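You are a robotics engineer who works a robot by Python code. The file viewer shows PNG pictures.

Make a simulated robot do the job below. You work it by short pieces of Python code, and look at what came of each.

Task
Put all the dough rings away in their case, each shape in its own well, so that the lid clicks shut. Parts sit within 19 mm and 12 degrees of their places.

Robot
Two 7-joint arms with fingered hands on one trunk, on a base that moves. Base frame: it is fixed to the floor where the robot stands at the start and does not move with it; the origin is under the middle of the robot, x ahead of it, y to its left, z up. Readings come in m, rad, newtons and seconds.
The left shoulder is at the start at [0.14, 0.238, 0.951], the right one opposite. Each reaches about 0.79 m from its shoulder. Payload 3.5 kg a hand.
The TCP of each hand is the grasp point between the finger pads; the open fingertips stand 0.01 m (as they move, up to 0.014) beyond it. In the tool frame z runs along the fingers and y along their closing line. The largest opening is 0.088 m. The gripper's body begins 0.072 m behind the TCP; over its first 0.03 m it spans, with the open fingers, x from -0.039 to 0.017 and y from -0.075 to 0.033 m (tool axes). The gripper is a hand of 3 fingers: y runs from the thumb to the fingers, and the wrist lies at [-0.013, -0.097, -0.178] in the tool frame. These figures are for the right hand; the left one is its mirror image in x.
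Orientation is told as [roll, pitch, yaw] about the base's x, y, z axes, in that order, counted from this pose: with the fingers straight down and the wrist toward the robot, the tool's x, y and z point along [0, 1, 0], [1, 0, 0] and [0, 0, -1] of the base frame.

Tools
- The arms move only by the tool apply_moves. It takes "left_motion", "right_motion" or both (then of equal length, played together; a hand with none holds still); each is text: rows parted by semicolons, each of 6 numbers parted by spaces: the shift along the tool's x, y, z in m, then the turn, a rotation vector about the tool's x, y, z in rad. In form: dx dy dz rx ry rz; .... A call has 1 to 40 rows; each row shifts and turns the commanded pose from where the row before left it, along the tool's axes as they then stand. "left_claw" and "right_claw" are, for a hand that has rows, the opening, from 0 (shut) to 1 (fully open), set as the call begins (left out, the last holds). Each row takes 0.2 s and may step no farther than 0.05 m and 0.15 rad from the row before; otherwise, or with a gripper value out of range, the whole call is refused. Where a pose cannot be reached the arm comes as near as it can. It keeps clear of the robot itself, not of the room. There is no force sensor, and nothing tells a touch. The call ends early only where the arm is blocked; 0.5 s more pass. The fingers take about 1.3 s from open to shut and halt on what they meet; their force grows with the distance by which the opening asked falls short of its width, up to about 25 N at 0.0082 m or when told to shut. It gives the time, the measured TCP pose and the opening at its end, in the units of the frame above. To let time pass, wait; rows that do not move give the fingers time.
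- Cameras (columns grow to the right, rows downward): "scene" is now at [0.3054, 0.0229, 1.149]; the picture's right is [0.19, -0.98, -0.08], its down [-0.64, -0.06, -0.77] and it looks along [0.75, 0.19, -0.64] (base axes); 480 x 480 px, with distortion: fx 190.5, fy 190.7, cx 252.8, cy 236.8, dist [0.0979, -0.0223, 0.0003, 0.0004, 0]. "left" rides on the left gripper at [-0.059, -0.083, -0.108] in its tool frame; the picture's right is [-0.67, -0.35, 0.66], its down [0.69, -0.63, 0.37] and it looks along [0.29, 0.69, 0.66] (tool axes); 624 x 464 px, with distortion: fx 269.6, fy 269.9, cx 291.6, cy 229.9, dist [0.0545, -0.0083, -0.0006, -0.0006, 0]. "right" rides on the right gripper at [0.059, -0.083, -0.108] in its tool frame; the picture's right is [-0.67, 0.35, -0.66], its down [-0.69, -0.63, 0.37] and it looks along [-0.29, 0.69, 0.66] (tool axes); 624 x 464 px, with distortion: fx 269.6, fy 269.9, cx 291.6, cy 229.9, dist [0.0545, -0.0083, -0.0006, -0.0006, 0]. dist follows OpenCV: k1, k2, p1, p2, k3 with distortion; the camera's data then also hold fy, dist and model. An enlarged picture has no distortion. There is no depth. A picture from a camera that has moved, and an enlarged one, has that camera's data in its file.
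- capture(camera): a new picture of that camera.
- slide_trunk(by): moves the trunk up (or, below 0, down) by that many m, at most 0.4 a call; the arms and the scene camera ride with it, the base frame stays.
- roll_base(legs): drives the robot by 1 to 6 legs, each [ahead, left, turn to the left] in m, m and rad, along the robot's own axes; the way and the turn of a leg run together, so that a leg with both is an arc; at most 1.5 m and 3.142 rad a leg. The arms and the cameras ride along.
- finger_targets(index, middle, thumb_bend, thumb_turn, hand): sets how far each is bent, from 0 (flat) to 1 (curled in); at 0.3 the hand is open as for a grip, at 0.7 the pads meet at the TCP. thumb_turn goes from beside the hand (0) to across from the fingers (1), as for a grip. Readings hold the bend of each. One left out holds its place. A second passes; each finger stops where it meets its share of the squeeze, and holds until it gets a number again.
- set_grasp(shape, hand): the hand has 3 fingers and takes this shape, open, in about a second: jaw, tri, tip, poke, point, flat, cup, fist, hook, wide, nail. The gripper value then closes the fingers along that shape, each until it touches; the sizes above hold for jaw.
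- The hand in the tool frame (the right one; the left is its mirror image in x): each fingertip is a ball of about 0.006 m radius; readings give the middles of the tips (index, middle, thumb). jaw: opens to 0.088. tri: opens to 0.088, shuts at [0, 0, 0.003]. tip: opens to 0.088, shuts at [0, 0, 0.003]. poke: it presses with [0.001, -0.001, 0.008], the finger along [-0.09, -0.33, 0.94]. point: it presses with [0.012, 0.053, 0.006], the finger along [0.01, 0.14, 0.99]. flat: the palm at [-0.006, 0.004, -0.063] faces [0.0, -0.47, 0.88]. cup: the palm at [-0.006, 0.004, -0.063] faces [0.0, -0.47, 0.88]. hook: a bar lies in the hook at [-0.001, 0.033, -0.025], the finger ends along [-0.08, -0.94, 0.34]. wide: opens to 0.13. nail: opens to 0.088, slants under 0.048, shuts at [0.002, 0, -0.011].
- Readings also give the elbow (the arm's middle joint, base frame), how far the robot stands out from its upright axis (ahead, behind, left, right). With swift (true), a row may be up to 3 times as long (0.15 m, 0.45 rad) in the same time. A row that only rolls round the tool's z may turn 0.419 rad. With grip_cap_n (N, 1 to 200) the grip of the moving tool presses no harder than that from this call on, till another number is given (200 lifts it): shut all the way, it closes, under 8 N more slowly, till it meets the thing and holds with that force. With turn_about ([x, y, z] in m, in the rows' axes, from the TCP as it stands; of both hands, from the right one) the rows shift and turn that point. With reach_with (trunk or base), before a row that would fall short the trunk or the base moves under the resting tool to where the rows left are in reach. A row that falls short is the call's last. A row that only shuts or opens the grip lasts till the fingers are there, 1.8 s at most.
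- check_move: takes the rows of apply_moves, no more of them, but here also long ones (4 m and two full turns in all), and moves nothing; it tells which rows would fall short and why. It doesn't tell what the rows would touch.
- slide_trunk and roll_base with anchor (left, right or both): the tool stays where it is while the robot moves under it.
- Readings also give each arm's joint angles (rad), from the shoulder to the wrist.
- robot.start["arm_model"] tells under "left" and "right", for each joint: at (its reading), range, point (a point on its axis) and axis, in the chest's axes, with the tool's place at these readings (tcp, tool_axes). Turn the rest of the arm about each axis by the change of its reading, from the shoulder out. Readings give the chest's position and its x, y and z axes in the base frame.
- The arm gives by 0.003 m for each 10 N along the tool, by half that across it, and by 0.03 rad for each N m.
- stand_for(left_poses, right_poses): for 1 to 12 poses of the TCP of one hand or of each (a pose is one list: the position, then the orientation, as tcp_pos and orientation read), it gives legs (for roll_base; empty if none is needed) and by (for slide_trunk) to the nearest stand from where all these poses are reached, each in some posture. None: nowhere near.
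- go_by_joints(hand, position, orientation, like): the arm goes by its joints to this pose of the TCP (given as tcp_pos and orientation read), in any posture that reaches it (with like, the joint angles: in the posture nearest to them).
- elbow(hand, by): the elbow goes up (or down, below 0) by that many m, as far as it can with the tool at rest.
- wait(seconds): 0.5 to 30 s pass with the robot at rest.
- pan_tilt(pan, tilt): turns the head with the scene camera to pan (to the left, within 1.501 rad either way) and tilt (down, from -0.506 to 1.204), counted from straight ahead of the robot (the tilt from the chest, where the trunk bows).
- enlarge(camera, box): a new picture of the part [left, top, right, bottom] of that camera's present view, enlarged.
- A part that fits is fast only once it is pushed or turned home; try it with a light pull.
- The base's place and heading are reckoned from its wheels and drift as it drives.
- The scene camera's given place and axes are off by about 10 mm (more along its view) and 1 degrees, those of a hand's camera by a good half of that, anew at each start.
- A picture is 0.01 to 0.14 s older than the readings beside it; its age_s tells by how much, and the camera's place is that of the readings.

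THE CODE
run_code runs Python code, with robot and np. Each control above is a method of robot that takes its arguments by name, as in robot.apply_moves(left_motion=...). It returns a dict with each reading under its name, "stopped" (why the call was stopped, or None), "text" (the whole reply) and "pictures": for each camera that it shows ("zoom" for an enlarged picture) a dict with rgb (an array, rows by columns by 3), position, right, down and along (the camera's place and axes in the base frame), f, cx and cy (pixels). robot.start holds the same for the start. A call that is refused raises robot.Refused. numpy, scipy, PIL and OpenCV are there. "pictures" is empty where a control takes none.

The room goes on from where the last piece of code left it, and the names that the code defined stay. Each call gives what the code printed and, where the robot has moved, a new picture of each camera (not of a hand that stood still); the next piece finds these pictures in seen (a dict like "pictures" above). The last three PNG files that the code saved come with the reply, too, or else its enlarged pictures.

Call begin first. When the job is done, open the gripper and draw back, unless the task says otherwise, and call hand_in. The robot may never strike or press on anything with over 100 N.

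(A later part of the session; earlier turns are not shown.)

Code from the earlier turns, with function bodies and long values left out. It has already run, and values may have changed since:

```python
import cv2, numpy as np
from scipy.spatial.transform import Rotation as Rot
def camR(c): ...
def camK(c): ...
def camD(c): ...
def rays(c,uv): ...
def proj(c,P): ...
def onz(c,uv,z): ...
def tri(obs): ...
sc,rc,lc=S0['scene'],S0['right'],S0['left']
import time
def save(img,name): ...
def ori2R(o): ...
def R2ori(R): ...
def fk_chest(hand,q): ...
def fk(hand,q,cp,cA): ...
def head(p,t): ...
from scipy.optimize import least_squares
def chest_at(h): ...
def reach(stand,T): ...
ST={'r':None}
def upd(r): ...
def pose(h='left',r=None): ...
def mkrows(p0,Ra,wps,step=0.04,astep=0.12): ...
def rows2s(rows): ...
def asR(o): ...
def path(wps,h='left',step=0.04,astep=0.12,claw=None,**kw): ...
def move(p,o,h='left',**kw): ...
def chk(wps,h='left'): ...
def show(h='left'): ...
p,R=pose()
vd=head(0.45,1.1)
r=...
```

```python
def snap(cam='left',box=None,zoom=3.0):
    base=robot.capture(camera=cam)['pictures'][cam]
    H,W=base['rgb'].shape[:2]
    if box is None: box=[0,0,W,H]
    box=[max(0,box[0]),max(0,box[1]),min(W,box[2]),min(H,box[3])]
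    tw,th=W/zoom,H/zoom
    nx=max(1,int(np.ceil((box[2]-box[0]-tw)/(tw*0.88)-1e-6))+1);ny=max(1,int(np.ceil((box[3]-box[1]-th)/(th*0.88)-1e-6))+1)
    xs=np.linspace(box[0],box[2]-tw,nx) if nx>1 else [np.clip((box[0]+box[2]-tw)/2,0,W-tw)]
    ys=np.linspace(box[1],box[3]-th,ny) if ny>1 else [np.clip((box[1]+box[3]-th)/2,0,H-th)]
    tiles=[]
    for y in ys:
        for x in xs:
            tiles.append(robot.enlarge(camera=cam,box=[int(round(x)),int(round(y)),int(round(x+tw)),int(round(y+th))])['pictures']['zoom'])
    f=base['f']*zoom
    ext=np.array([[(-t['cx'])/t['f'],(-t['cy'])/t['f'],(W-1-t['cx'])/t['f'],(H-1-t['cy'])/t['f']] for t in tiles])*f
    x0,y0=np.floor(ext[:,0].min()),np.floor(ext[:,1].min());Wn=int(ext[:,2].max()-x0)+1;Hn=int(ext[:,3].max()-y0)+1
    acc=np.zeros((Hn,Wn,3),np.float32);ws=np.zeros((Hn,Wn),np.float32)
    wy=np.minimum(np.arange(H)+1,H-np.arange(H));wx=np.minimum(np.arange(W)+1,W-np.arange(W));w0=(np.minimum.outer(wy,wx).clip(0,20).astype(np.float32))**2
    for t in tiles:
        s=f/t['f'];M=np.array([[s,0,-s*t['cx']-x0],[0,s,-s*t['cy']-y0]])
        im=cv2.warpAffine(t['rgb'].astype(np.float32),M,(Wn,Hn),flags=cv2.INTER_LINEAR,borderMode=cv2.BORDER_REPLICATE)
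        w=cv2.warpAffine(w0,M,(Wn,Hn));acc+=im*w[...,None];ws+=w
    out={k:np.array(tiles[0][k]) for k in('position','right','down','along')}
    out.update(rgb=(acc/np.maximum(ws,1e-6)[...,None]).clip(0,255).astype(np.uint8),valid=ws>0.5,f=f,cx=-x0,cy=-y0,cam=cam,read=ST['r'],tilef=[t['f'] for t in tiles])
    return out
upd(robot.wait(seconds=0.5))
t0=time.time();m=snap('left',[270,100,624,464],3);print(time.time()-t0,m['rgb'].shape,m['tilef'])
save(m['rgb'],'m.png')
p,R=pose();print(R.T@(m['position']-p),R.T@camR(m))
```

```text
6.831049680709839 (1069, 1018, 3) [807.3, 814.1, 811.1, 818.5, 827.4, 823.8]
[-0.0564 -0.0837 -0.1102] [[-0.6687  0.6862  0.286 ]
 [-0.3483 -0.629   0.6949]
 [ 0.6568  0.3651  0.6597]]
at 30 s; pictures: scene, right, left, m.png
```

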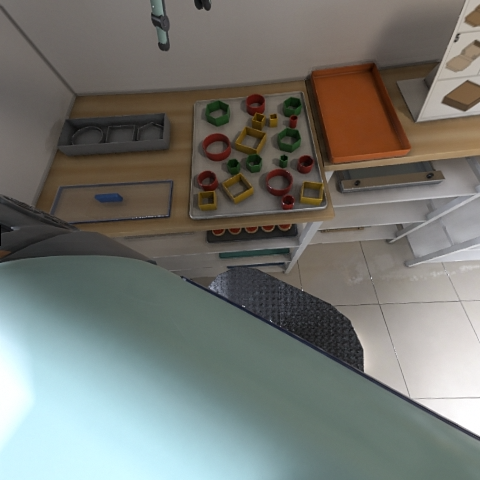

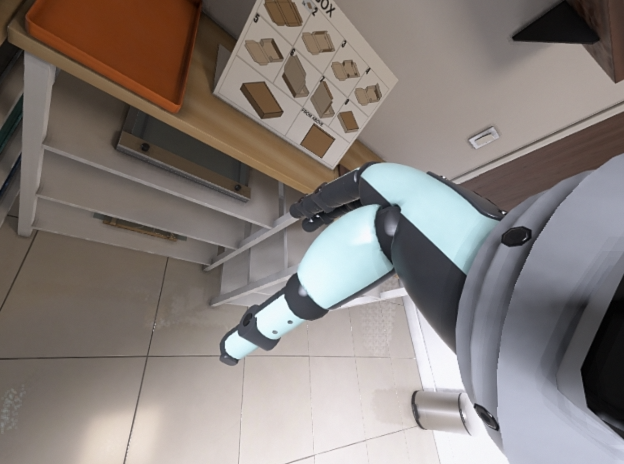

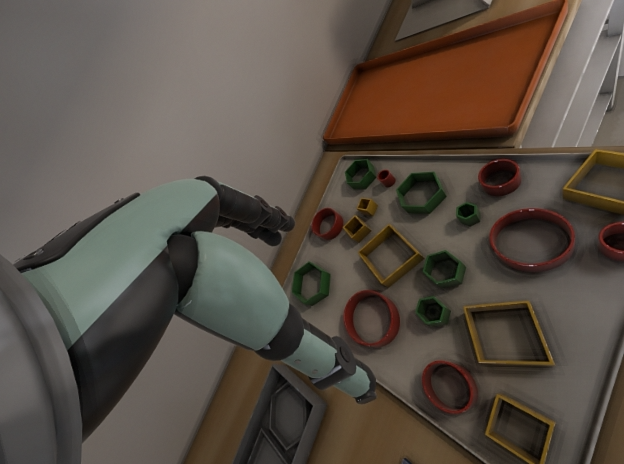

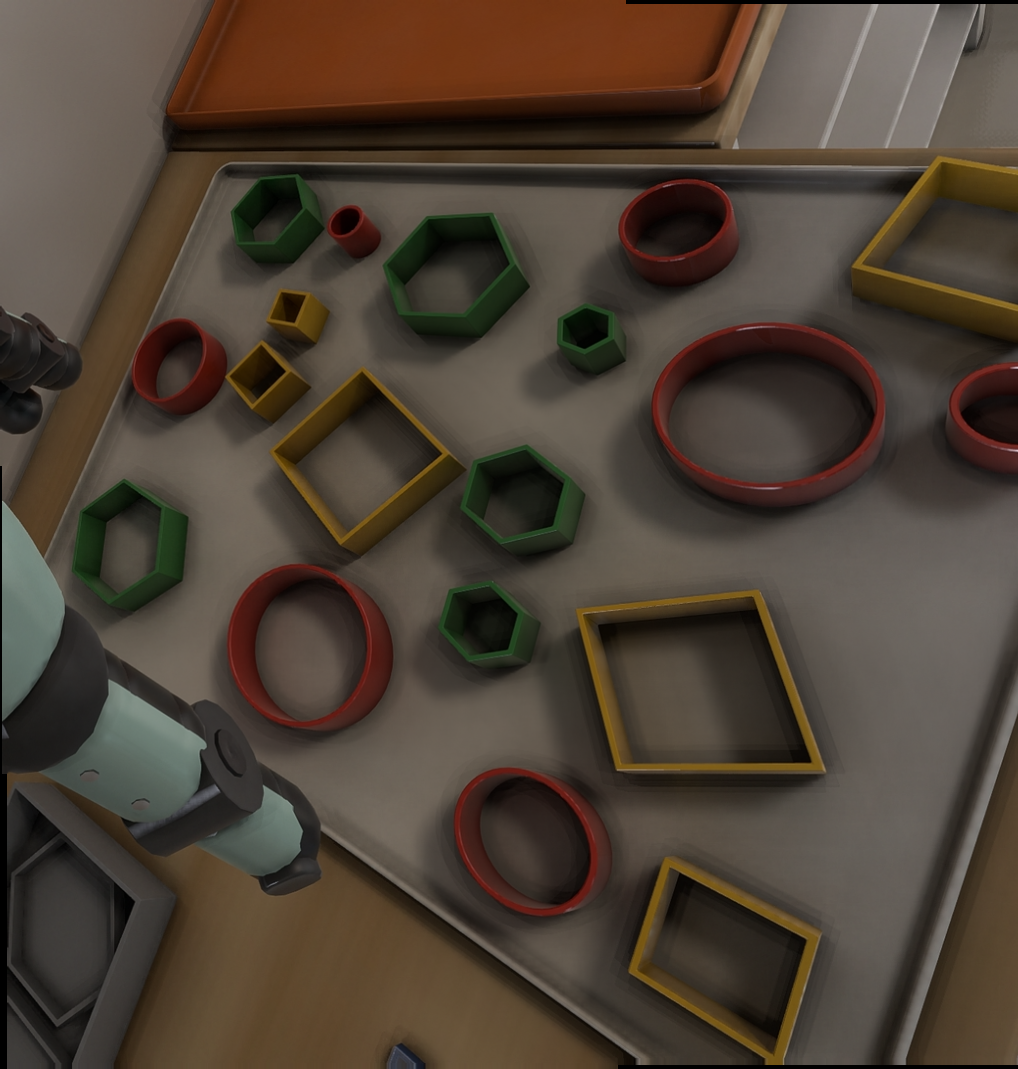

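```python
V=[m]
def goview(p,o,box=[270,60,624,464],zoom=2.5):
    t=chk([(p,o)])
    if not t.startswith('every'): print('skip',p,o,t);return None
    move(p,o);upd(robot.wait(seconds=1.0));show()
    v=snap('left',box,zoom);pp,R=pose();print('   ',R.T@(v['position']-pp),Rot.from_matrix(R.T@camR(v)).as_rotvec());return v
for p,o in [((0.62,0.05,1.08),(0,0,-0.41)),((0.58,0.10,1.12),(0,0,0.2)),((0.64,0.0,1.10),(0,0.3,-0.2)),((0.66,0.2,1.10),(0,0,-0.9))]:
    v=goview(p,o)
    if v: V.append(v)
def sheet(ims,name,w=620,cols=2):
    L=[cv2.resize(i,(w,int(i.shape[0]*w/i.shape[1])),interpolation=cv2.INTER_AREA) for i in ims]
    h=max(i.shape[0] for i in L);L=[np.pad(i,((0,h-i.shape[0]),(0,0),(0,0))) for i in L]
    while len(L)%cols: L.append(np.zeros_like(L[0]))
    save(np.vstack([np.hstack(L[i:i+cols]) for i in range(0,len(L),cols)]),name)
sheet([v['rgb'] for v in V[1:]],'s.png',w=480)
```

```text
left t 32.5 tcp [0.6163, 0.0523, 1.0799] [-0.001, -0.001, -0.407] w 0.0879 elbow [0.4382, 0.341, 1.388] q [-0.419, 2.412, 0.592, 2.271, 1.613, -0.876, 1.607] trunk [-0.264, 0.191]
    [-0.0578 -0.0824 -0.1101] [-0.7296 -0.8167 -2.2828]
left t 35.3 tcp [0.5818, 0.0991, 1.1201] [0.002, -0.004, 0.199] w 0.0879 elbow [0.4176, 0.3503, 1.4041] q [-0.25, 2.395, 0.651, 2.375, 1.993, -1.478, 2.293] trunk [-0.264, 0.191]
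    [-0.059  -0.0827 -0.108 ] [-0.7282 -0.817  -2.2835]
left t 38.4 tcp [0.6438, 0.0004, 1.101] [-0.001, 0.302, -0.202] w 0.0879 elbow [0.4992, 0.2905, 1.3421] q [-1.014, 2.559, 1.307, 1.782, 2.159, -1.456, 1.595] trunk [-0.264, 0.191]
    [-0.0576 -0.0847 -0.1078] [-0.7265 -0.8176 -2.2837]
left t 41.9 tcp [0.6584, 0.1995, 1.1015] [-0.002, 0.003, -0.902] w 0.0879 elbow [0.3872, 0.4676, 1.2745] q [-0.86, 1.799, 1.054, 1.969, 2.229, -1.091, 0.155] trunk [-0.264, 0.191]
    [-0.0585 -0.0856 -0.109 ] [-0.7267 -0.8181 -2.2838]
at 42 s; pictures: scene, left, s.png
```

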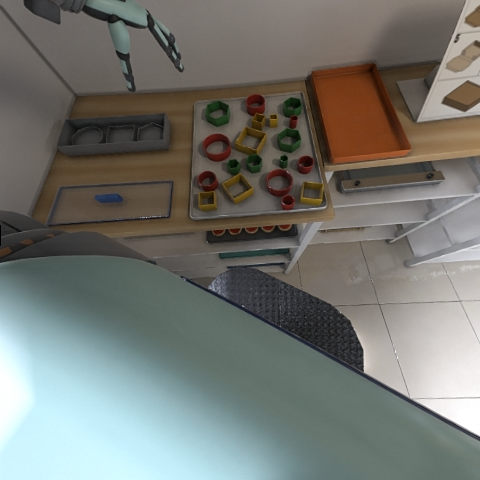

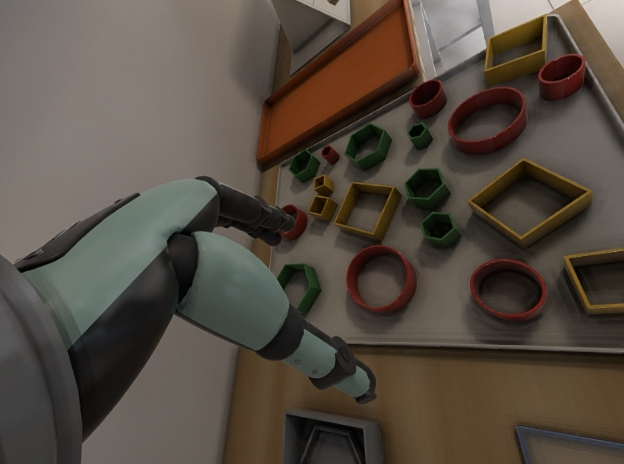

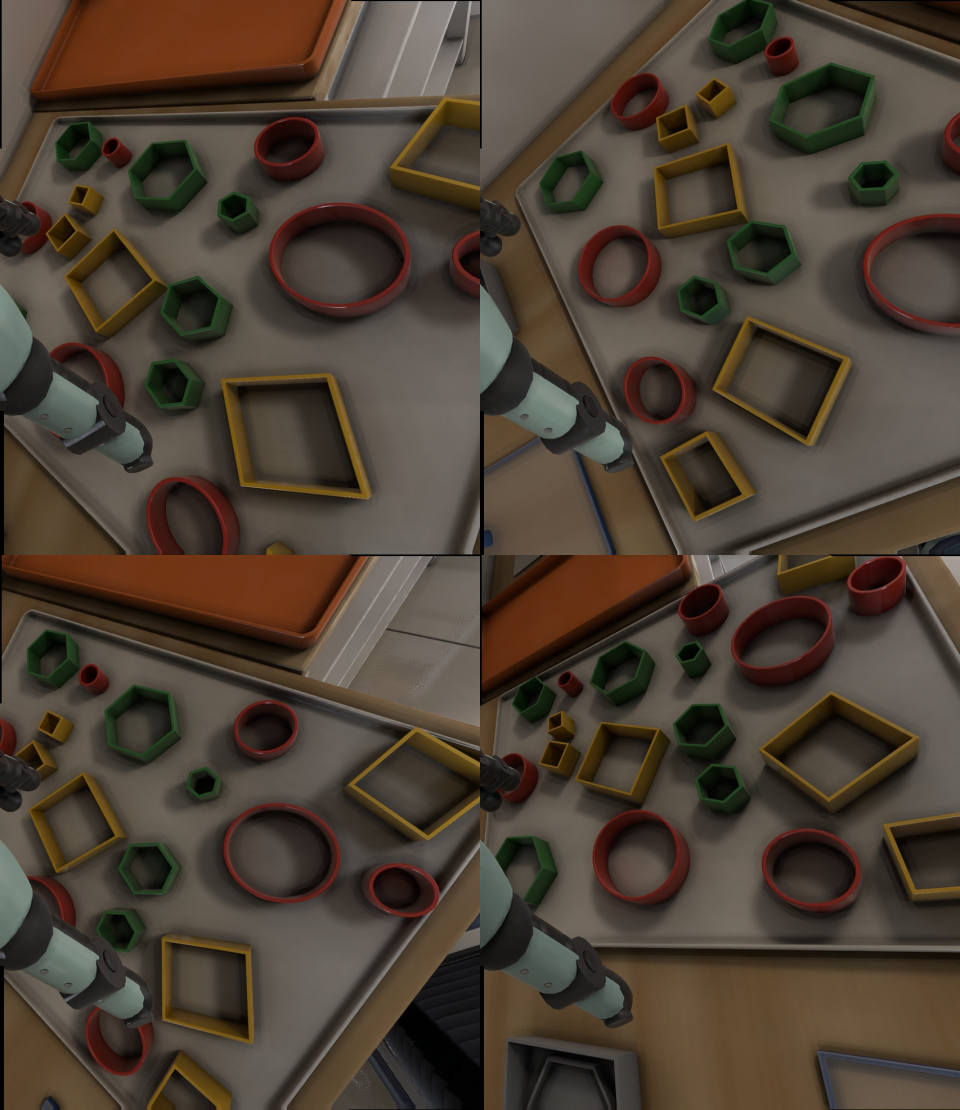

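```python
for p,o in [((0.74,0.10,1.05),(0,0.15,-0.5)),((0.70,0.05,1.04),(0,0,0.3)),((0.60,-0.05,1.05),(0,0.1,-0.5)),((0.62,0.12,1.08),(0.3,0.0,-0.3))]:
    v=goview(p,o)
    if v: V.append(v)
VC=[]
for p,o in [((0.70,0.40,1.10),(0,0.2,0.3)),((0.68,0.46,1.06),(0,0.1,0.6)),((0.72,0.46,1.06),(0,0.3,-0.1))]:
    v=goview(p,o)
    if v: VC.append(v)
sheet([v['rgb'] for v in V[5:]+VC],'s.png',w=400,cols=3)
```

```text
left t 44.2 tcp [0.7377, 0.1017, 1.0505] [0.002, 0.148, -0.502] w 0.0879 elbow [0.483, 0.3346, 1.3402] q [-0.899, 2.416, 0.82, 1.677, 2.079, -0.829, 0.723] trunk [-0.264, 0.191]
    [-0.0581 -0.0858 -0.1089] [-0.7257 -0.8196 -2.2843]
left t 47.1 tcp [0.7016, 0.0502, 1.0412] [-0.005, -0.002, 0.298] w 0.0879 elbow [0.5137, 0.2958, 1.3155] q [-1.154, 2.557, 1.241, 1.876, 1.707, -1.557, 2.316] trunk [-0.264, 0.191]
    [-0.0587 -0.0833 -0.1094] [-0.7262 -0.8165 -2.2841]
skip (0.6, -0.05, 1.05) (0, 0.1, -0.5) left hand would fall short: row 3, 4, 5 (row 3: joint 1, 2 at its end (1 is at the shoulder); short by 0.03 m and 0.175 rad; another posture of the arm reaches the last pose; with reach_with the robot looks for a place from which the rows are in reach)
left fingertips at the last pose, as now bent (base frame): [[0.641, -0.079, 1.041], [0.649, -0.068, 1.04], [0.557, -0.029, 1.052]]
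left t 49.9 tcp [0.6201, 0.1155, 1.0781] [0.302, 0.004, -0.293] w 0.0879 elbow [0.4618, 0.3718, 1.3356] q [-0.85, 2.246, 1.086, 2.314, 1.676, -1.553, 1.751] trunk [-0.264, 0.191]
    [-0.0578 -0.0833 -0.1095] [-0.726  -0.8214 -2.2816]
left t 53.6 tcp [0.6992, 0.4033, 1.1002] [-0.001, 0.199, 0.296] w 0.0879 elbow [0.3646, 0.4807, 1.2537] q [-0.77, 1.693, 0.984, 1.651, 1.96, -1.623, 1.203] trunk [-0.264, 0.191]
    [-0.0606 -0.0823 -0.1097] [-0.7259 -0.8197 -2.2841]
left t 55.6 tcp [0.6803, 0.4589, 1.06] [-0.004, 0.104, 0.601] w 0.0879 elbow [0.3306, 0.4989, 1.2187] q [-0.784, 1.522, 0.948, 1.752, 1.698, -1.62, 1.471] trunk [-0.264, 0.191]
    [-0.0574 -0.0836 -0.1104] [-0.7242 -0.8177 -2.2839]
left t 58.6 tcp [0.7199, 0.4597, 1.06] [-0.001, 0.302, -0.1] w 0.0879 elbow [0.3914, 0.4704, 1.2549] q [-0.483, 1.772, 0.501, 1.274, 2.224, -1.452, 0.396] trunk [-0.264, 0.191]
    [-0.0567 -0.0836 -0.1088] [-0.724  -0.8168 -2.2841]
at 59 s; pictures: scene, left, s.png
```

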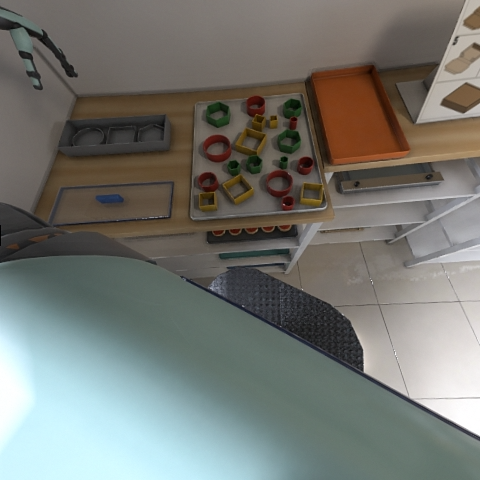

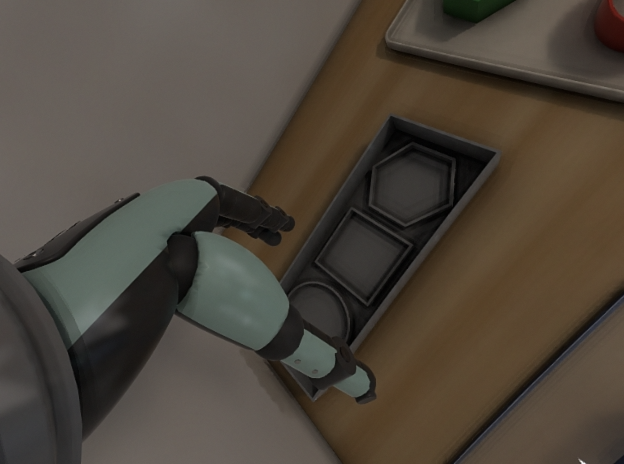

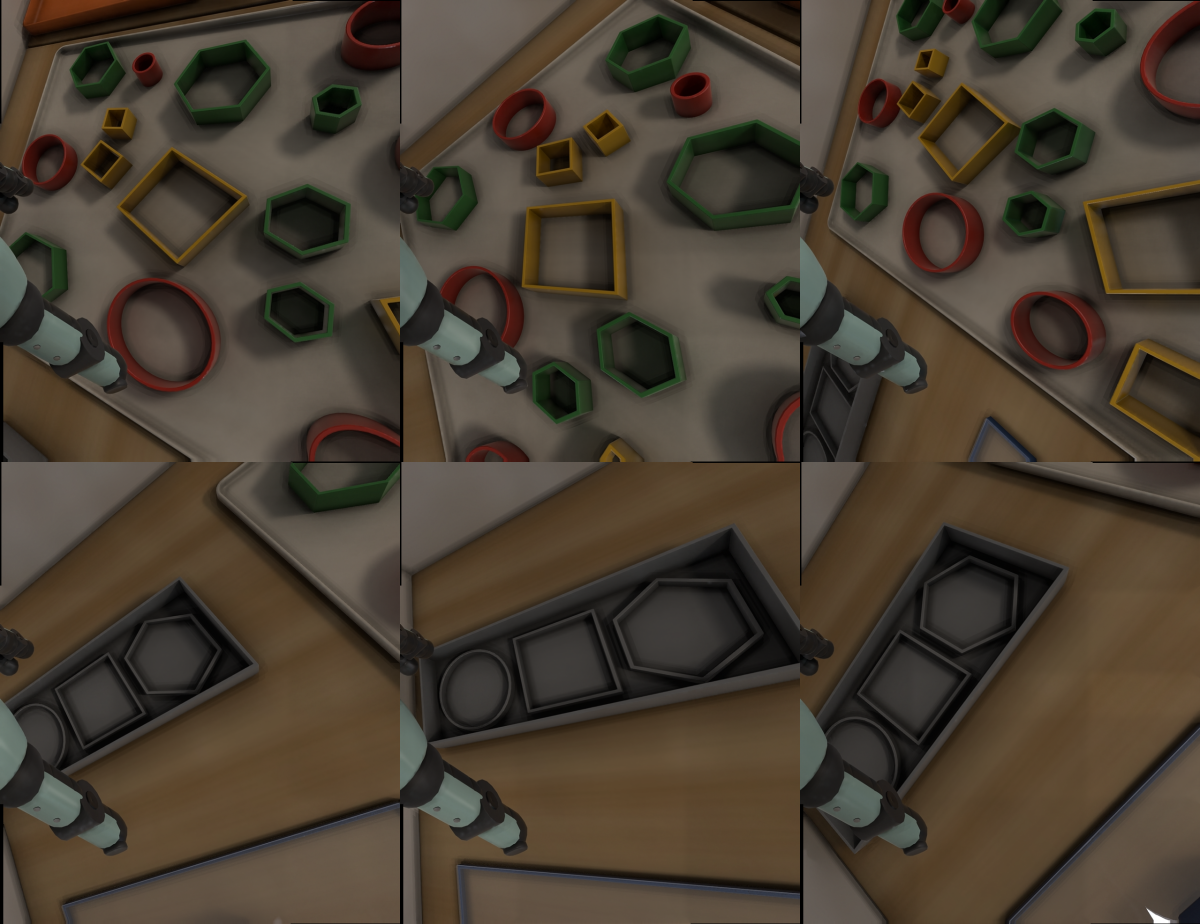

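```python
def seg(img):
    a=cv2.GaussianBlur(img.astype(np.float32),(0,0),0.7);R,G,B=a[...,0],a[...,1],a[...,2];s=R+G+B+6
    red=((R-G)/s>0.20)&((G-B)/s<0.09)
    yel=((G-B)/s>0.215)&(R>G*1.1)&(G>R*0.55)
    grn=((G-R)/s>0.085)&((G-B)/s>0.10)
    return {'c':red,'s':yel,'h':grn}
def segvis(v):
    M=seg(v['rgb']);o=v['rgb'].copy()
    for k,col in (('c',(0,255,255)),('s',(0,0,255)),('h',(255,0,255))):
        cs,_=cv2.findContours(M[k].astype(np.uint8),cv2.RETR_LIST,cv2.CHAIN_APPROX_NONE);cv2.drawContours(o,cs,-1,col,1)
    return o
save(segvis(V[0]),'a.png');save(segvis(V[5]),'b.png')
im=V[0]['rgb']
for uv in [(380,660),(245,650),(300,650),(700,770),(600,660),(700,720),(575,510),(500,470),(520,505),(490,625),(400,950),(265,385)]: print(uv,im[uv[1],uv[0]])
```

```text
(380, 660) [75 26 19]
(245, 650) [74 23 16]
(300, 650) [96 82 73]
(700, 770) [91 70 32]
(600, 660) [100  79  48]
(700, 720) [91 82 71]
(575, 510) [40 53 33]
(500, 470) [14 18 10]
(520, 505) [29 31 25]
(490, 625) [22 24 17]
(400, 950) [95 72 47]
(265, 385) [12  8  3]
at 59 s; pictures: a.png, b.png
```

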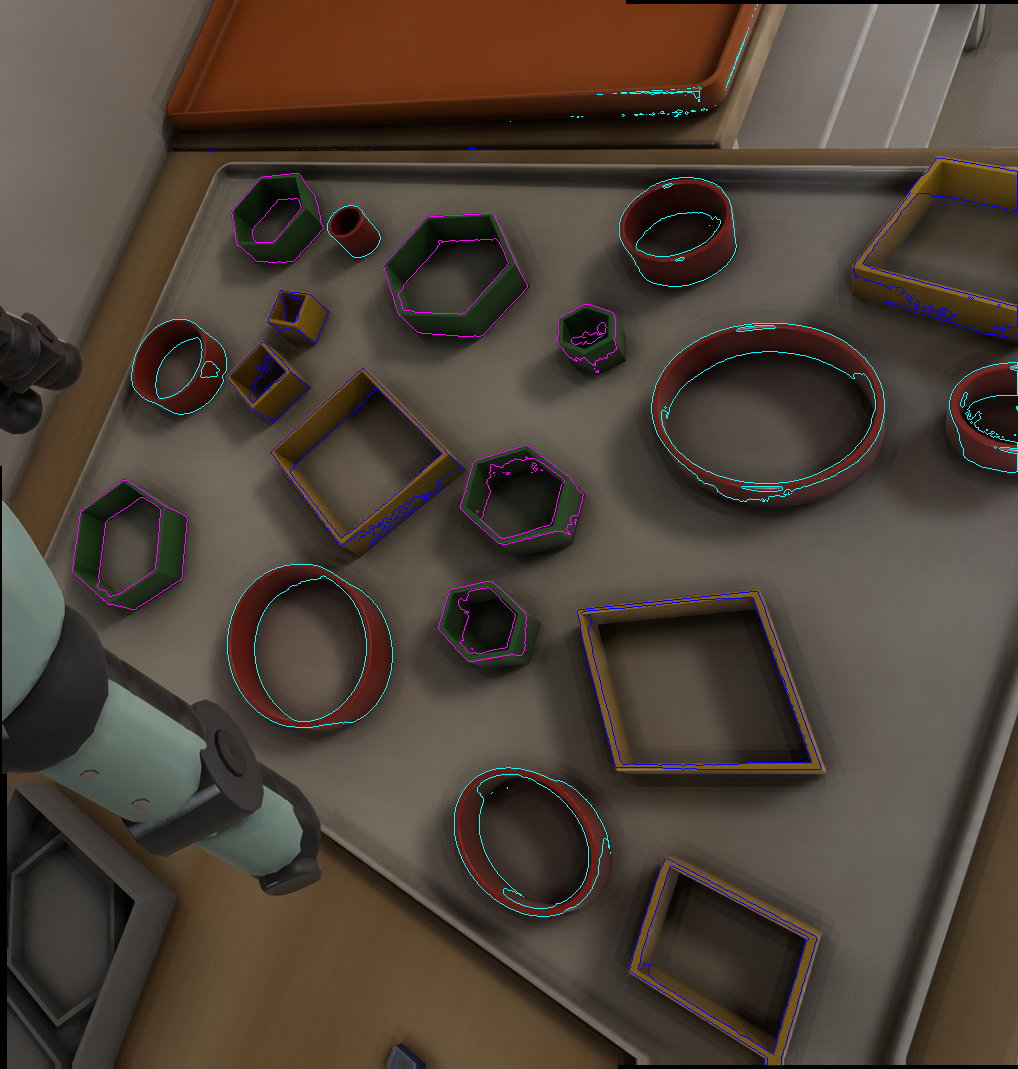

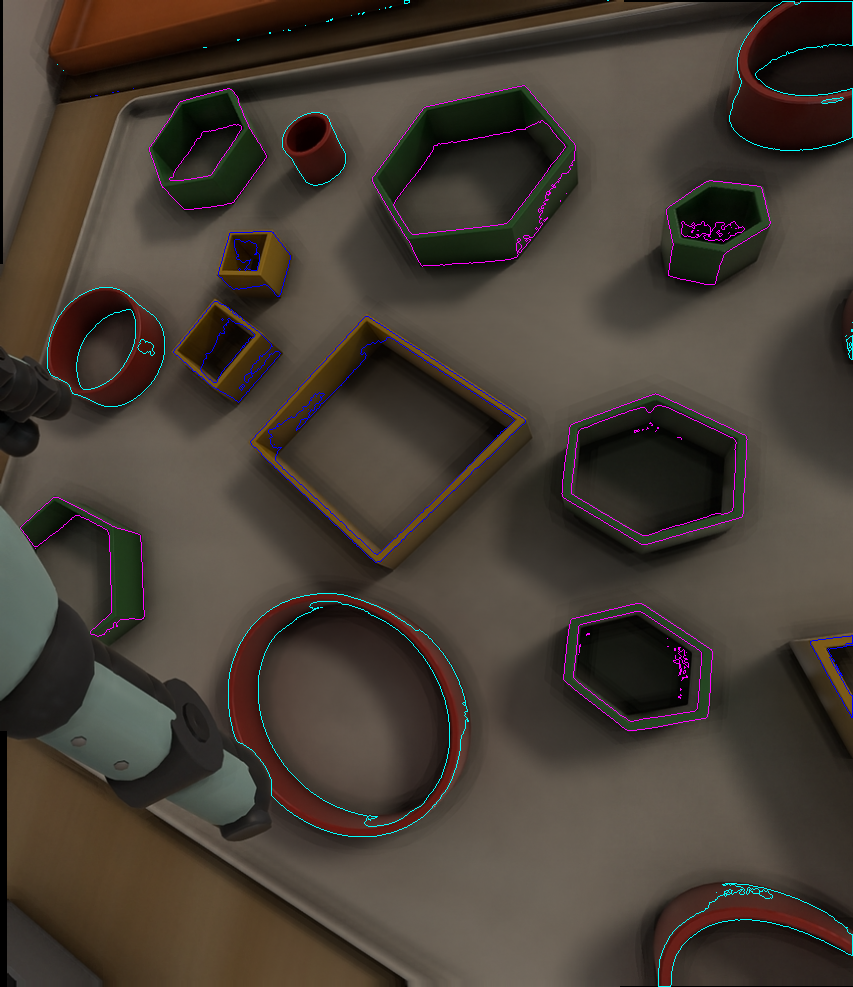

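```python
from scipy.sparse import lil_matrix
NS={'c':0,'s':4,'h':6}
def sdf2(kind,P,x,y,yaw,a):
    d=P-[x,y]
    if kind=='c': return np.hypot(d[...,0],d[...,1])-a
    n=NS[kind];ang=yaw+np.arange(n)*2*np.pi/n
    return (d[...,0,None]*np.cos(ang)+d[...,1,None]*np.sin(ang)).max(-1)-a
def corr(v,dc,dv=None):
    R=camR(v);p=v['position']+R@dc[:3];R=R@Rot.from_rotvec(dc[3:6]).as_matrix()
    if dv is not None: p=p+dv[:3];R=Rot.from_rotvec(dv[3:]).as_matrix()@R
    o=dict(v);o.update(position=p,right=R[:,0],down=R[:,1],along=R[:,2]);return o
def prays(c,uv):
    return np.c_[(uv[:,0]-c['cx'])/c['f'],(uv[:,1]-c['cy'])/c['f'],np.ones(len(uv))]@camR(c).T
def handmask(v):
    polys=[[(0,250),(190,170),(225,172),(302,212),(300,238),(278,252),(300,305),(360,340),(384,380),(380,408),(350,408),(250,362),(190,330),(90,440),(90,464),(0,464)]]
    c=dict(lc);M=np.zeros(v['rgb'].shape[:2],np.uint8)
    for pl in polys:
        n=cv2.undistortPoints(np.array(pl,float).reshape(-1,1,2),camK(c),camD(c)).reshape(-1,2)
        cv2.fillPoly(M,[np.round(n*v['f']+[v['cx'],v['cy']]).astype(np.int32)],1)
    return M>0
init=[('c',(345,222),.010),('c',(990,405),.017),('c',(678,220),.022),('c',(172,363),.026),('c',(526,842),.026),('c',(299,645),.036),('c',(768,405),.042),
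 ('s',(290,303),.009),('s',(258,372),.012),('s',(725,955),.02),('s',(360,455),.033),('s',(690,683),.03),('s',(970,240),.03),
 ('h',(585,327),.011),('h',(485,620),.015),('h',(515,495),.022),('h',(270,210),.025),('h',(120,540),.03),('h',(450,265),.033)]
RG=[]
for k,uv,a in init:
    P=onz(V[0],uv,0.885)[0];RG.append(dict(k=k,x=P[0],y=P[1],yaw=0.,a=a))
OBS=[]
for vi,v in enumerate(V):
    M=seg(v['rgb']);bad=cv2.dilate((handmask(v)|~v['valid']).astype(np.uint8),np.ones((9,9),np.uint8),borderValue=1)>0
    for k in 'csh':
        mk=cv2.morphologyEx((M[k]&~bad).astype(np.uint8),cv2.MORPH_CLOSE,np.ones((3,3),np.uint8))
        cs,_=cv2.findContours(mk,cv2.RETR_EXTERNAL,cv2.CHAIN_APPROX_NONE)
        for c in cs:
            hull=cv2.convexHull(c)
            if cv2.contourArea(hull)<800: continue
            hm=np.zeros(mk.shape,np.uint8);cv2.fillConvexPoly(hm,hull,1)
            if (cv2.dilate(hm,np.ones((5,5),np.uint8))>0)[bad].any(): continue
            pts=cv2.findContours(hm,cv2.RETR_EXTERNAL,cv2.CHAIN_APPROX_NONE)[0][0].reshape(-1,2).astype(float)
            pts=pts[np.linspace(0,len(pts)-1,48).astype(int)]
            cen=onz(v,pts,0.872)[:,:2].mean(0)
            d=[np.hypot(cen[0]-g['x'],cen[1]-g['y']) if g['k']==k else 9 for g in RG];j=int(np.argmin(d))
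            if d[j]<0.03: OBS.append((vi,j,pts))
print(len(OBS),np.bincount([o[1] for o in OBS],minlength=19))
for j,g in enumerate(RG):
    if g['k']=='c': continue
    best=[]
    for yaw in np.arange(0,2*np.pi/NS[g['k']],0.05):
        e=0
        for vi,jj,pts in OBS:
            if jj==j:
                P=onz(V[vi],pts,0.872)[:,:2];c=P.mean(0);e+=np.std(sdf2(g['k'],P,c[0],c[1],yaw,0))
        best.append((e,yaw))
    g['yaw']=min(best)[1]
TS=np.linspace(0,1,9)
def res1(x):
    dc=x[:6];zb,H=x[6:8];G=x[8:8+76].reshape(19,4);DV=x[84:].reshape(-1,6)
    cs=[corr(v,dc,DV[i]) for i,v in enumerate(V)];out=[]
    for vi,j,pts in OBS:
        c=cs[vi];d=prays(c,pts);t=(zb+H*TS[None,:]-c['position'][2])/d[:,2:3]
        P=c['position'][:2]+d[:,None,:2]*t[...,None]
        out.append(sdf2(RG[j]['k'],P,*G[j]).min(1)/t[:,4]*c['f']/2)
    out.append((DV/[.001,.001,.001,.002,.002,.002]).ravel());out.append(dc/[.01,.01,.01,.02,.02,.02])
    return np.concatenate(out)
x0=np.r_[np.zeros(6),0.858,0.027,np.array([[g['x'],g['y'],g['yaw'],g['a']] for g in RG]).ravel(),np.zeros(6*len(V))]
t0=time.time()
s1=least_squares(res1,x0,loss='soft_l1',f_scale=0.5,x_scale=np.r_[[.001]*3,[.003]*3,.001,.001,[.001,.001,.05,.001]*19,[.001]*(6*len(V))],max_nfev=40)
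print(time.time()-t0,s1.cost,np.median(np.abs(s1.fun))*2)
x=s1.x;print('dc',x[:6],'zb,H',x[6:8]);print(x[8:84].reshape(19,4));print(x[84:].reshape(-1,6))
```

```text
85 [7 1 4 4 3 3 4 7 6 1 7 4 0 7 6 8 6 1 6]
29.23920249938965 980.2865257565044 0.6370851356062709
dc [-0.0054  0.0026  0.0047  0.0018  0.0032  0.008 ] zb,H [0.8652 0.0267]
[[ 0.8194 -0.0939  0.0898  0.0115]
 [ 0.5233 -0.0712  0.1291  0.016 ]
 [ 0.6523 -0.1237  0.4628  0.0215]
 [ 0.8985  0.0287 -0.1796  0.0312]
 [ 0.5947  0.1575  0.0527  0.0265]
 [ 0.7206  0.1425  0.4257  0.0412]
 [ 0.5909 -0.048  -0.1983  0.0362]
 [ 0.827  -0.0312  0.1138  0.0111]
 [ 0.8242  0.016   1.1857  0.0161]
 [ 0.5285  0.1525  0.2168  0.0197]
 [ 0.7426  0.0382  1.1652  0.0356]
 [ 0.5714  0.0689  0.6387  0.0309]
 [ 0.5609 -0.1412  0.0209  0.0293]
 [ 0.665  -0.0622  0.4086  0.011 ]
 [ 0.6469  0.0862  0.1865  0.0162]
 [ 0.6589  0.0253  0.2023  0.0212]
 [ 0.882  -0.0926  0.7193  0.0263]
 [ 0.8627  0.1526  0.4846  0.0359]
 [ 0.7453 -0.0793  0.7421  0.0311]]
[[-0.0018 -0.0002 -0.0002  0.0004  0.0014  0.0001]
 [-0.0021 -0.0002  0.0006  0.0009  0.0001 -0.0001]
 [ 0.0017 -0.0002  0.0004  0.0028  0.0007  0.0004]
 [-0.0003  0.0001 -0.0006  0.0006 -0.0031  0.0012]
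 [ 0.0007  0.0002  0.0005 -0.0027  0.0045 -0.0014]
 [ 0.0001  0.0004 -0.0008 -0.0056 -0.0002 -0.0016]
 [-0.0002  0.0003 -0.0002  0.0016 -0.0004  0.0041]
 [ 0.0005 -0.0006  0.0002 -0.0006  0.0026 -0.0003]]
at 59 s; pictures: none, as the robot has not moved
```

```python
from scipy.ndimage import map_coordinates
def outline(kind,a,ds=0.003,margin=0.0012):
    # points, tangents in the ring's own plane
    if kind=='c':
        n=max(20,int(2*np.pi*a/ds));t=np.arange(n)*2*np.pi/n
        return np.c_[np.cos(t),np.sin(t)],np.zeros((n,2)),np.c_[-np.sin(t),np.cos(t)]
    n=NS[kind];L=a*np.tan(np.pi/n)-margin;k=max(3,int(2*L/ds)+1);N=[];O=[];T=[]
    for i in range(n):
        an=2*np.pi*i/n;nn=np.array([np.cos(an),np.sin(an)]);tt=np.array([-nn[1],nn[0]])
        for s in np.linspace(-L,L,k): N.append(nn);O.append(tt*s);T.append(tt)
    return np.array(N),np.array(O),np.array(T)
def ringpts(kind,a,w,H,ds=0.003):
    # returns dict of normals N, offsets O, tangents T, inner flag, top flag
    out=[]
    for inner in (0,1):
        N,O,T=outline(kind,a-inner*w,ds)
        for top in (1,0): out.append(np.c_[N,O,T,np.full(len(N),inner),np.full(len(N),top)])
    return np.vstack(out)
def rp3(E,a,w,H):
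    return np.c_[E[:,0:2]*(a-E[:,6:7]*w)+E[:,2:4],E[:,7]*H]
def occluded(P,C,kind,a,w,H,p,R,eps=0.0003):
    Pl=(P-p)@R;Cl=(C-p)@R;d=Cl-Pl;d/=np.linalg.norm(d,axis=1,keepdims=True)
    s=np.arange(0.0008,0.075,0.001);Q=Pl[:,None,:]+d[:,None,:]*s[None,:,None]
    sd=sdf2(kind,Q[...,:2],0,0,0,a)
    return ((sd<-eps)&(sd>-w+eps)&(Q[...,2]>eps)&(Q[...,2]<H-eps)).any(1)
def pproj(c,P):
    Q=(P-c['position'])@camR(c);return Q[:,:2]/Q[:,2:3]*c['f']+[c['cx'],c['cy']]
def prep(v):
    if 'L' not in v:
        a=cv2.GaussianBlur(v['rgb'].astype(np.float32),(0,0),0.6);L=np.log(a+12);m_=L.mean(2,keepdims=True)
        v['L']=(m_+(L-m_)*2.0).astype(np.float32)
        v['bad']=cv2.dilate((~v.get('valid',np.ones(a.shape[:2],bool))).astype(np.uint8),np.ones((9,9),np.uint8),borderValue=1)>0
    return v
def edgesearch(v,uv,nrm,k,bad=None,minmag=0.03):
    s=np.arange(-k-1,k+1.01,0.5);tan=np.c_[-nrm[:,1],nrm[:,0]];prof=0
    for tt in (-2,-1,0,1,2):
        Q=(uv[:,None,:]+nrm[:,None,:]*s[None,:,None]+tan[:,None,:]*tt).astype(np.float32)
        prof=prof+cv2.remap(v['L'],Q[...,0],Q[...,1],cv2.INTER_LINEAR,borderMode=cv2.BORDER_REPLICATE)/5
    g=np.linalg.norm(prof[:,2:]-prof[:,:-2],axis=2);ss=s[1:-1]
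    loc=(g[:,1:-1]>=g[:,2:])&(g[:,1:-1]>=g[:,:-2])
    sc_=np.where(loc,np.sqrt(g[:,1:-1])*np.exp(-0.5*(ss[1:-1]/(0.7*k))**2),0);i=sc_.argmax(1)+1;ar=np.arange(len(uv))
    g0,g1,g2=g[ar,i-1],g[ar,i],g[ar,i+1];off=ss[i]+0.5*np.clip(0.5*(g0-g2)/np.minimum(g0-2*g1+g2,-1e-9),-1,1)
    Hh,Ww=v['L'].shape[:2];ok=(sc_.max(1)>0)&(g1>minmag)&(uv[:,0]>2)&(uv[:,0]<Ww-3)&(uv[:,1]>2)&(uv[:,1]<Hh-3)
    ui=np.clip(uv.round().astype(int),0,[Ww-1,Hh-1]);ok&=~v['bad'][ui[:,1],ui[:,0]]
    if bad is not None: ok&=~bad[ui[:,1],ui[:,0]]
    return uv+nrm*off[:,None],ok,g1
def Rz(a): return np.array([[np.cos(a),-np.sin(a),0],[np.sin(a),np.cos(a),0],[0,0,1]])
def match_ring(v,c,kind,a,w,H,p,R,k,others=(),bad=None,ds=0.003,toponly=False):
    E=ringpts(kind,a,w,H,ds)
    if toponly: E=E[E[:,7]>0]
    P=rp3(E,a,w,H)@R.T+p
    keep=~occluded(P,c['position'],kind,a,w,H,p,R)
    for o in others:
        if keep.any(): keep[keep]=~occluded(P[keep],c['position'],*o,eps=-0.0006)
    keep&=((P-c['position'])@c['along'])>0.02
    E=E[keep];P=P[keep]
    if len(E)==0: return E,np.zeros((0,2)),np.zeros((0,2))
    uv=pproj(c,P);t=pproj(c,P+np.c_[E[:,4:6],np.zeros(len(E))]@R.T*1e-4)-uv;t/=np.linalg.norm(t,axis=1,keepdims=True);n=np.c_[-t[:,1],t[:,0]]
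    q,ok,g=edgesearch(v,uv,n,k,bad)
    return E[ok],q[ok],n[ok]
for v in V: prep(v);v['hm']=handmask(v)
x=s1.x.copy();G=x[8:84].reshape(19,4)
# fix up poorly seen rings
P=onz(corr(V[3],x[:6],x[84:].reshape(-1,6)[3]),[(0,0)],0.89)
X2=dict(dc=x[:6].copy(),zb=x[6],H=x[7],w=0.0025,G=G.copy(),DV=x[84:].reshape(-1,6).copy())
def overlay(v,c,objs,col=(0,255,255),gain=1.8):
    o=np.clip(v['rgb']*gain,0,255).astype(np.uint8)
    for (kind,a,w,H,p,R) in objs:
        E=ringpts(kind,a,w,H,0.002);P=rp3(E,a,w,H)@R.T+p;P=P[~occluded(P,c['position'],kind,a,w,H,p,R)]
        P=P[((P-c['position'])@c['along'])>0.02]
        for u in pproj(c,P):
            if np.abs(u).max()<5000: cv2.circle(o,(int(round(u[0]*8)),int(round(u[1]*8))),6,col,-1,cv2.LINE_AA,3)
    return o
def objsX(X): return [(RG[j]['k'],X['G'][j,3],X['w'],X['H'],np.r_[X['G'][j,:2],X['zb']],Rz(X['G'][j,2])) for j in range(19)]
save(overlay(V[3],corr(V[3],X2['dc'],X2['DV'][3]),objsX(X2)),'a.png')
```

```text
at 59 s; pictures: a.png
```

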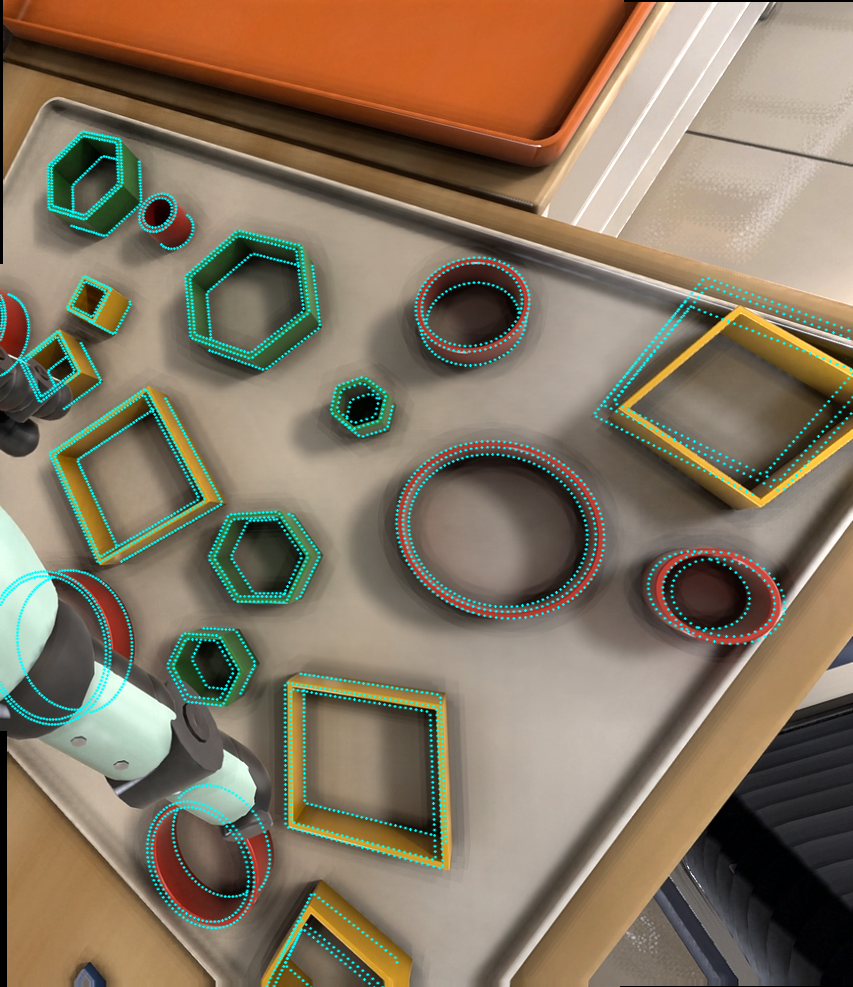

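```python
c3=corr(V[3],X2['dc'],X2['DV'][3]);zt=X2['zb']+X2['H']
def sq_from(c,uvs):
    P=onz(c,uvs,zt)[:,:2];e1=P[0]-P[1];e2=P[2]-P[1];cen=(P[0]+P[2])/2
    return [cen[0],cen[1],np.arctan2(e1[1],e1[0])%(np.pi/2),(np.linalg.norm(e1)+np.linalg.norm(e2))/4]
X2['G'][12]=sq_from(c3,[(742,308),(617,409),(762,506)])
c0=corr(V[0],X2['dc'],X2['DV'][0])
X2['G'][9]=sq_from(c0,[(822,932),(668,857),(629,972)])
print(X2['G'][[9,12]])
def ba(X,k,iters=8):
    ob=objsX(X);M=[]
    for vi,v in enumerate(V):
        c=corr(v,X['dc'],X['DV'][vi])
        for j in range(19):
            oth=[ob[i] for i in range(19) if i!=j and np.linalg.norm(ob[i][4]-ob[j][4])<ob[i][1]+ob[j][1]+0.045]
            E,q,n=match_ring(v,c,*ob[j],k,oth,v['hm'],ds=0.004)
            if len(E)>5: M.append((vi,j,E,q,n))
    VI=np.concatenate([np.full(len(m[2]),m[0]) for m in M]);J=np.concatenate([np.full(len(m[2]),m[1]) for m in M])
    E=np.vstack([m[2] for m in M]);Q=np.vstack([m[3] for m in M]);N=np.vstack([m[4] for m in M])
    def f(x):
        dc=x[:6];zb,H,w=x[6:9];G=x[9:85].reshape(19,4);DV=x[85:].reshape(-1,6);g=G[J]
        L=E[:,0:2]*(g[:,3:4]-E[:,6:7]*w)+E[:,2:4];cs,sn=np.cos(g[:,2]),np.sin(g[:,2])
        P=np.c_[g[:,0]+cs*L[:,0]-sn*L[:,1],g[:,1]+sn*L[:,0]+cs*L[:,1],zb+E[:,7]*H];r=np.zeros(len(P))
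        for vi,v in enumerate(V):
            m_=VI==vi;r[m_]=((pproj(corr(v,dc,DV[vi]),P[m_])-Q[m_])*N[m_]).sum(1)
        return np.r_[r,(DV/[.001,.001,.001,.002,.002,.002]).ravel()*3,dc/[.01,.01,.01,.02,.02,.02]*3,(G[:7,2]-X['G'][:7,2])*100]
    x=np.r_[X['dc'],X['zb'],X['H'],X['w'],X['G'].ravel(),X['DV'].ravel()];nq=len(Q)
    for it in range(iters):
        r=f(x);Jm=np.array([(f(x+1e-6*e)-r)/1e-6 for e in np.eye(len(x))]).T
        wt=np.ones(len(r));wt[:nq]=1/(1+(r[:nq]/(0.25*k))**2)
        A=Jm.T@(Jm*wt[:,None]);x=x-np.linalg.solve(A+1e-6*np.eye(len(x)),Jm.T@(wt*r))
    r=f(x);print(k,nq,'med',np.median(np.abs(r[:nq])))
    return dict(dc=x[:6],zb=x[6],H=x[7],w=x[8],G=x[9:85].reshape(19,4).copy(),DV=x[85:].reshape(-1,6).copy(),sd=np.sqrt(np.diag(np.linalg.inv(A)))[:9]*3)
X=X2
for k in (5,4,3,2.5): X=ba(X,k,3)
print('dc',X['dc'],'zb,H,w',X['zb'],X['H'],X['w'],X['sd']);print(X['G']);print(X['DV'])
save(overlay(V[5],corr(V[5],X['dc'],X['DV'][5]),objsX(X)),'a.png')
```

```text
[[ 0.5283  0.1492  0.1613  0.0216]
 [ 0.5536 -0.1348  1.3922  0.0265]]
5 13022 med 0.37939567390372014
4 13337 med 0.25132754469037344
3 13406 med 0.22474291248772071
2.5 13520 med 0.21079715406579358
dc [-0.0065 -0.0025  0.0016 -0.0024  0.0001  0.0076] zb,H,w 0.8663931341081677 0.026963993935579897 0.00244869695862853 [0.0018 0.0015 0.0023 0.0028 0.0016 0.0029 0.0027 0.0002 0.    ]
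[[ 0.8231 -0.0968  0.0898  0.0117]
 [ 0.5244 -0.0744  0.1291  0.0158]
 [ 0.6544 -0.1268  0.4631  0.0218]
 [ 0.9027  0.027  -0.1798  0.0317]
 [ 0.5953  0.1552  0.0527  0.0268]
 [ 0.7226  0.1409  0.4258  0.0417]
 [ 0.5924 -0.0509 -0.1976  0.0368]
 [ 0.8311 -0.0334  0.1159  0.0118]
 [ 0.828   0.0138  1.1851  0.0169]
 [ 0.5293  0.1479  0.1303  0.0219]
 [ 0.7449  0.0357  1.1646  0.0368]
 [ 0.5718  0.0661  0.6409  0.0318]
 [ 0.5559 -0.1389  1.4183  0.0269]
 [ 0.6667 -0.065   0.3921  0.0119]
 [ 0.6478  0.0839  0.191   0.0169]
 [ 0.6605  0.0228  0.2011  0.0219]
 [ 0.8862 -0.0951  0.723   0.0268]
 [ 0.8662  0.1516  0.4865  0.0368]
 [ 0.7482 -0.0823  0.7468  0.0318]]
[[-0.0016 -0.0005 -0.0005  0.      0.0002  0.0006]
 [-0.0011  0.0003 -0.0002 -0.0004  0.0003 -0.0009]
 [ 0.0006 -0.     -0.      0.0006 -0.0007 -0.0007]
 [ 0.0003 -0.      0.0008  0.0004 -0.0004 -0.0005]
 [ 0.0007 -0.0004 -0.0004 -0.0003  0.0005 -0.    ]
 [ 0.0007 -0.0001  0.0006 -0.0002 -0.0007  0.0002]
 [ 0.      0.0006 -0.0004  0.0004  0.0001  0.0002]
 [ 0.0004  0.0002  0.0001 -0.0001  0.0012  0.0011]]
at 59 s; pictures: a.png
```

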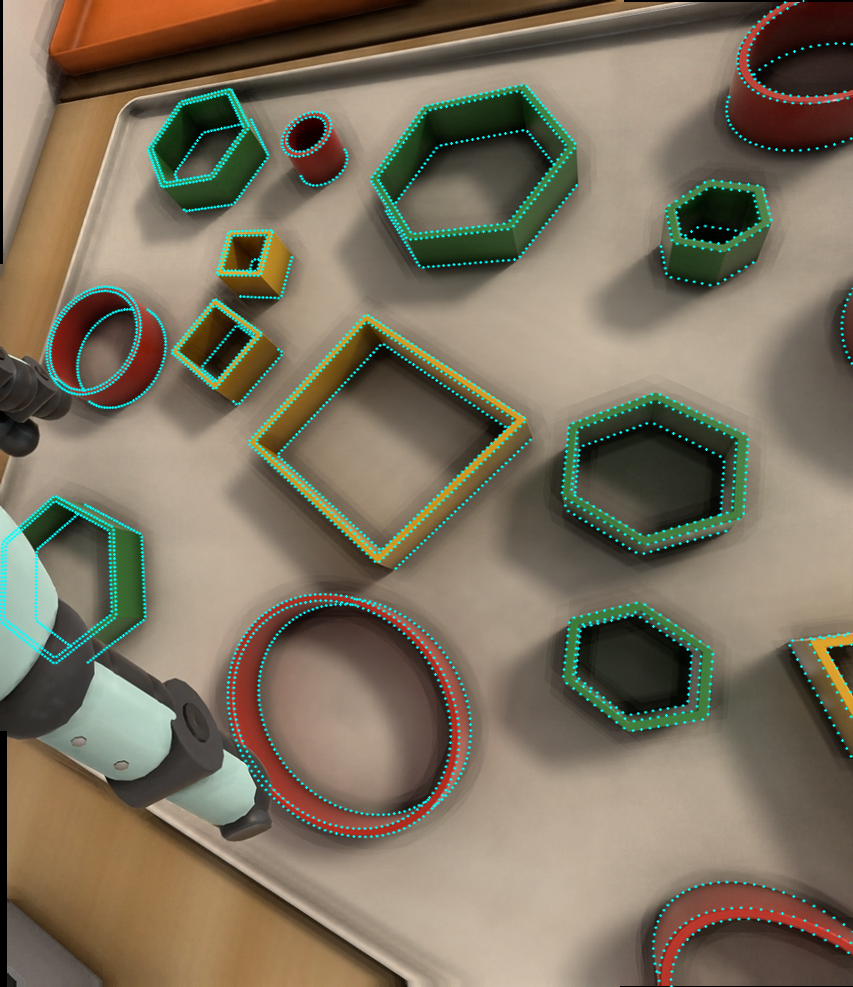

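```python
DC=X['dc'].copy()
def br(im,g=2.5): return np.clip(255*(im/255.*g)**0.9,0,255).astype(np.uint8)
for i,v in enumerate(VC): save(br(v['rgb']),'c%d.png'%i)
```

```text
at 59 s; pictures: c0.png, c1.png, c2.png
```

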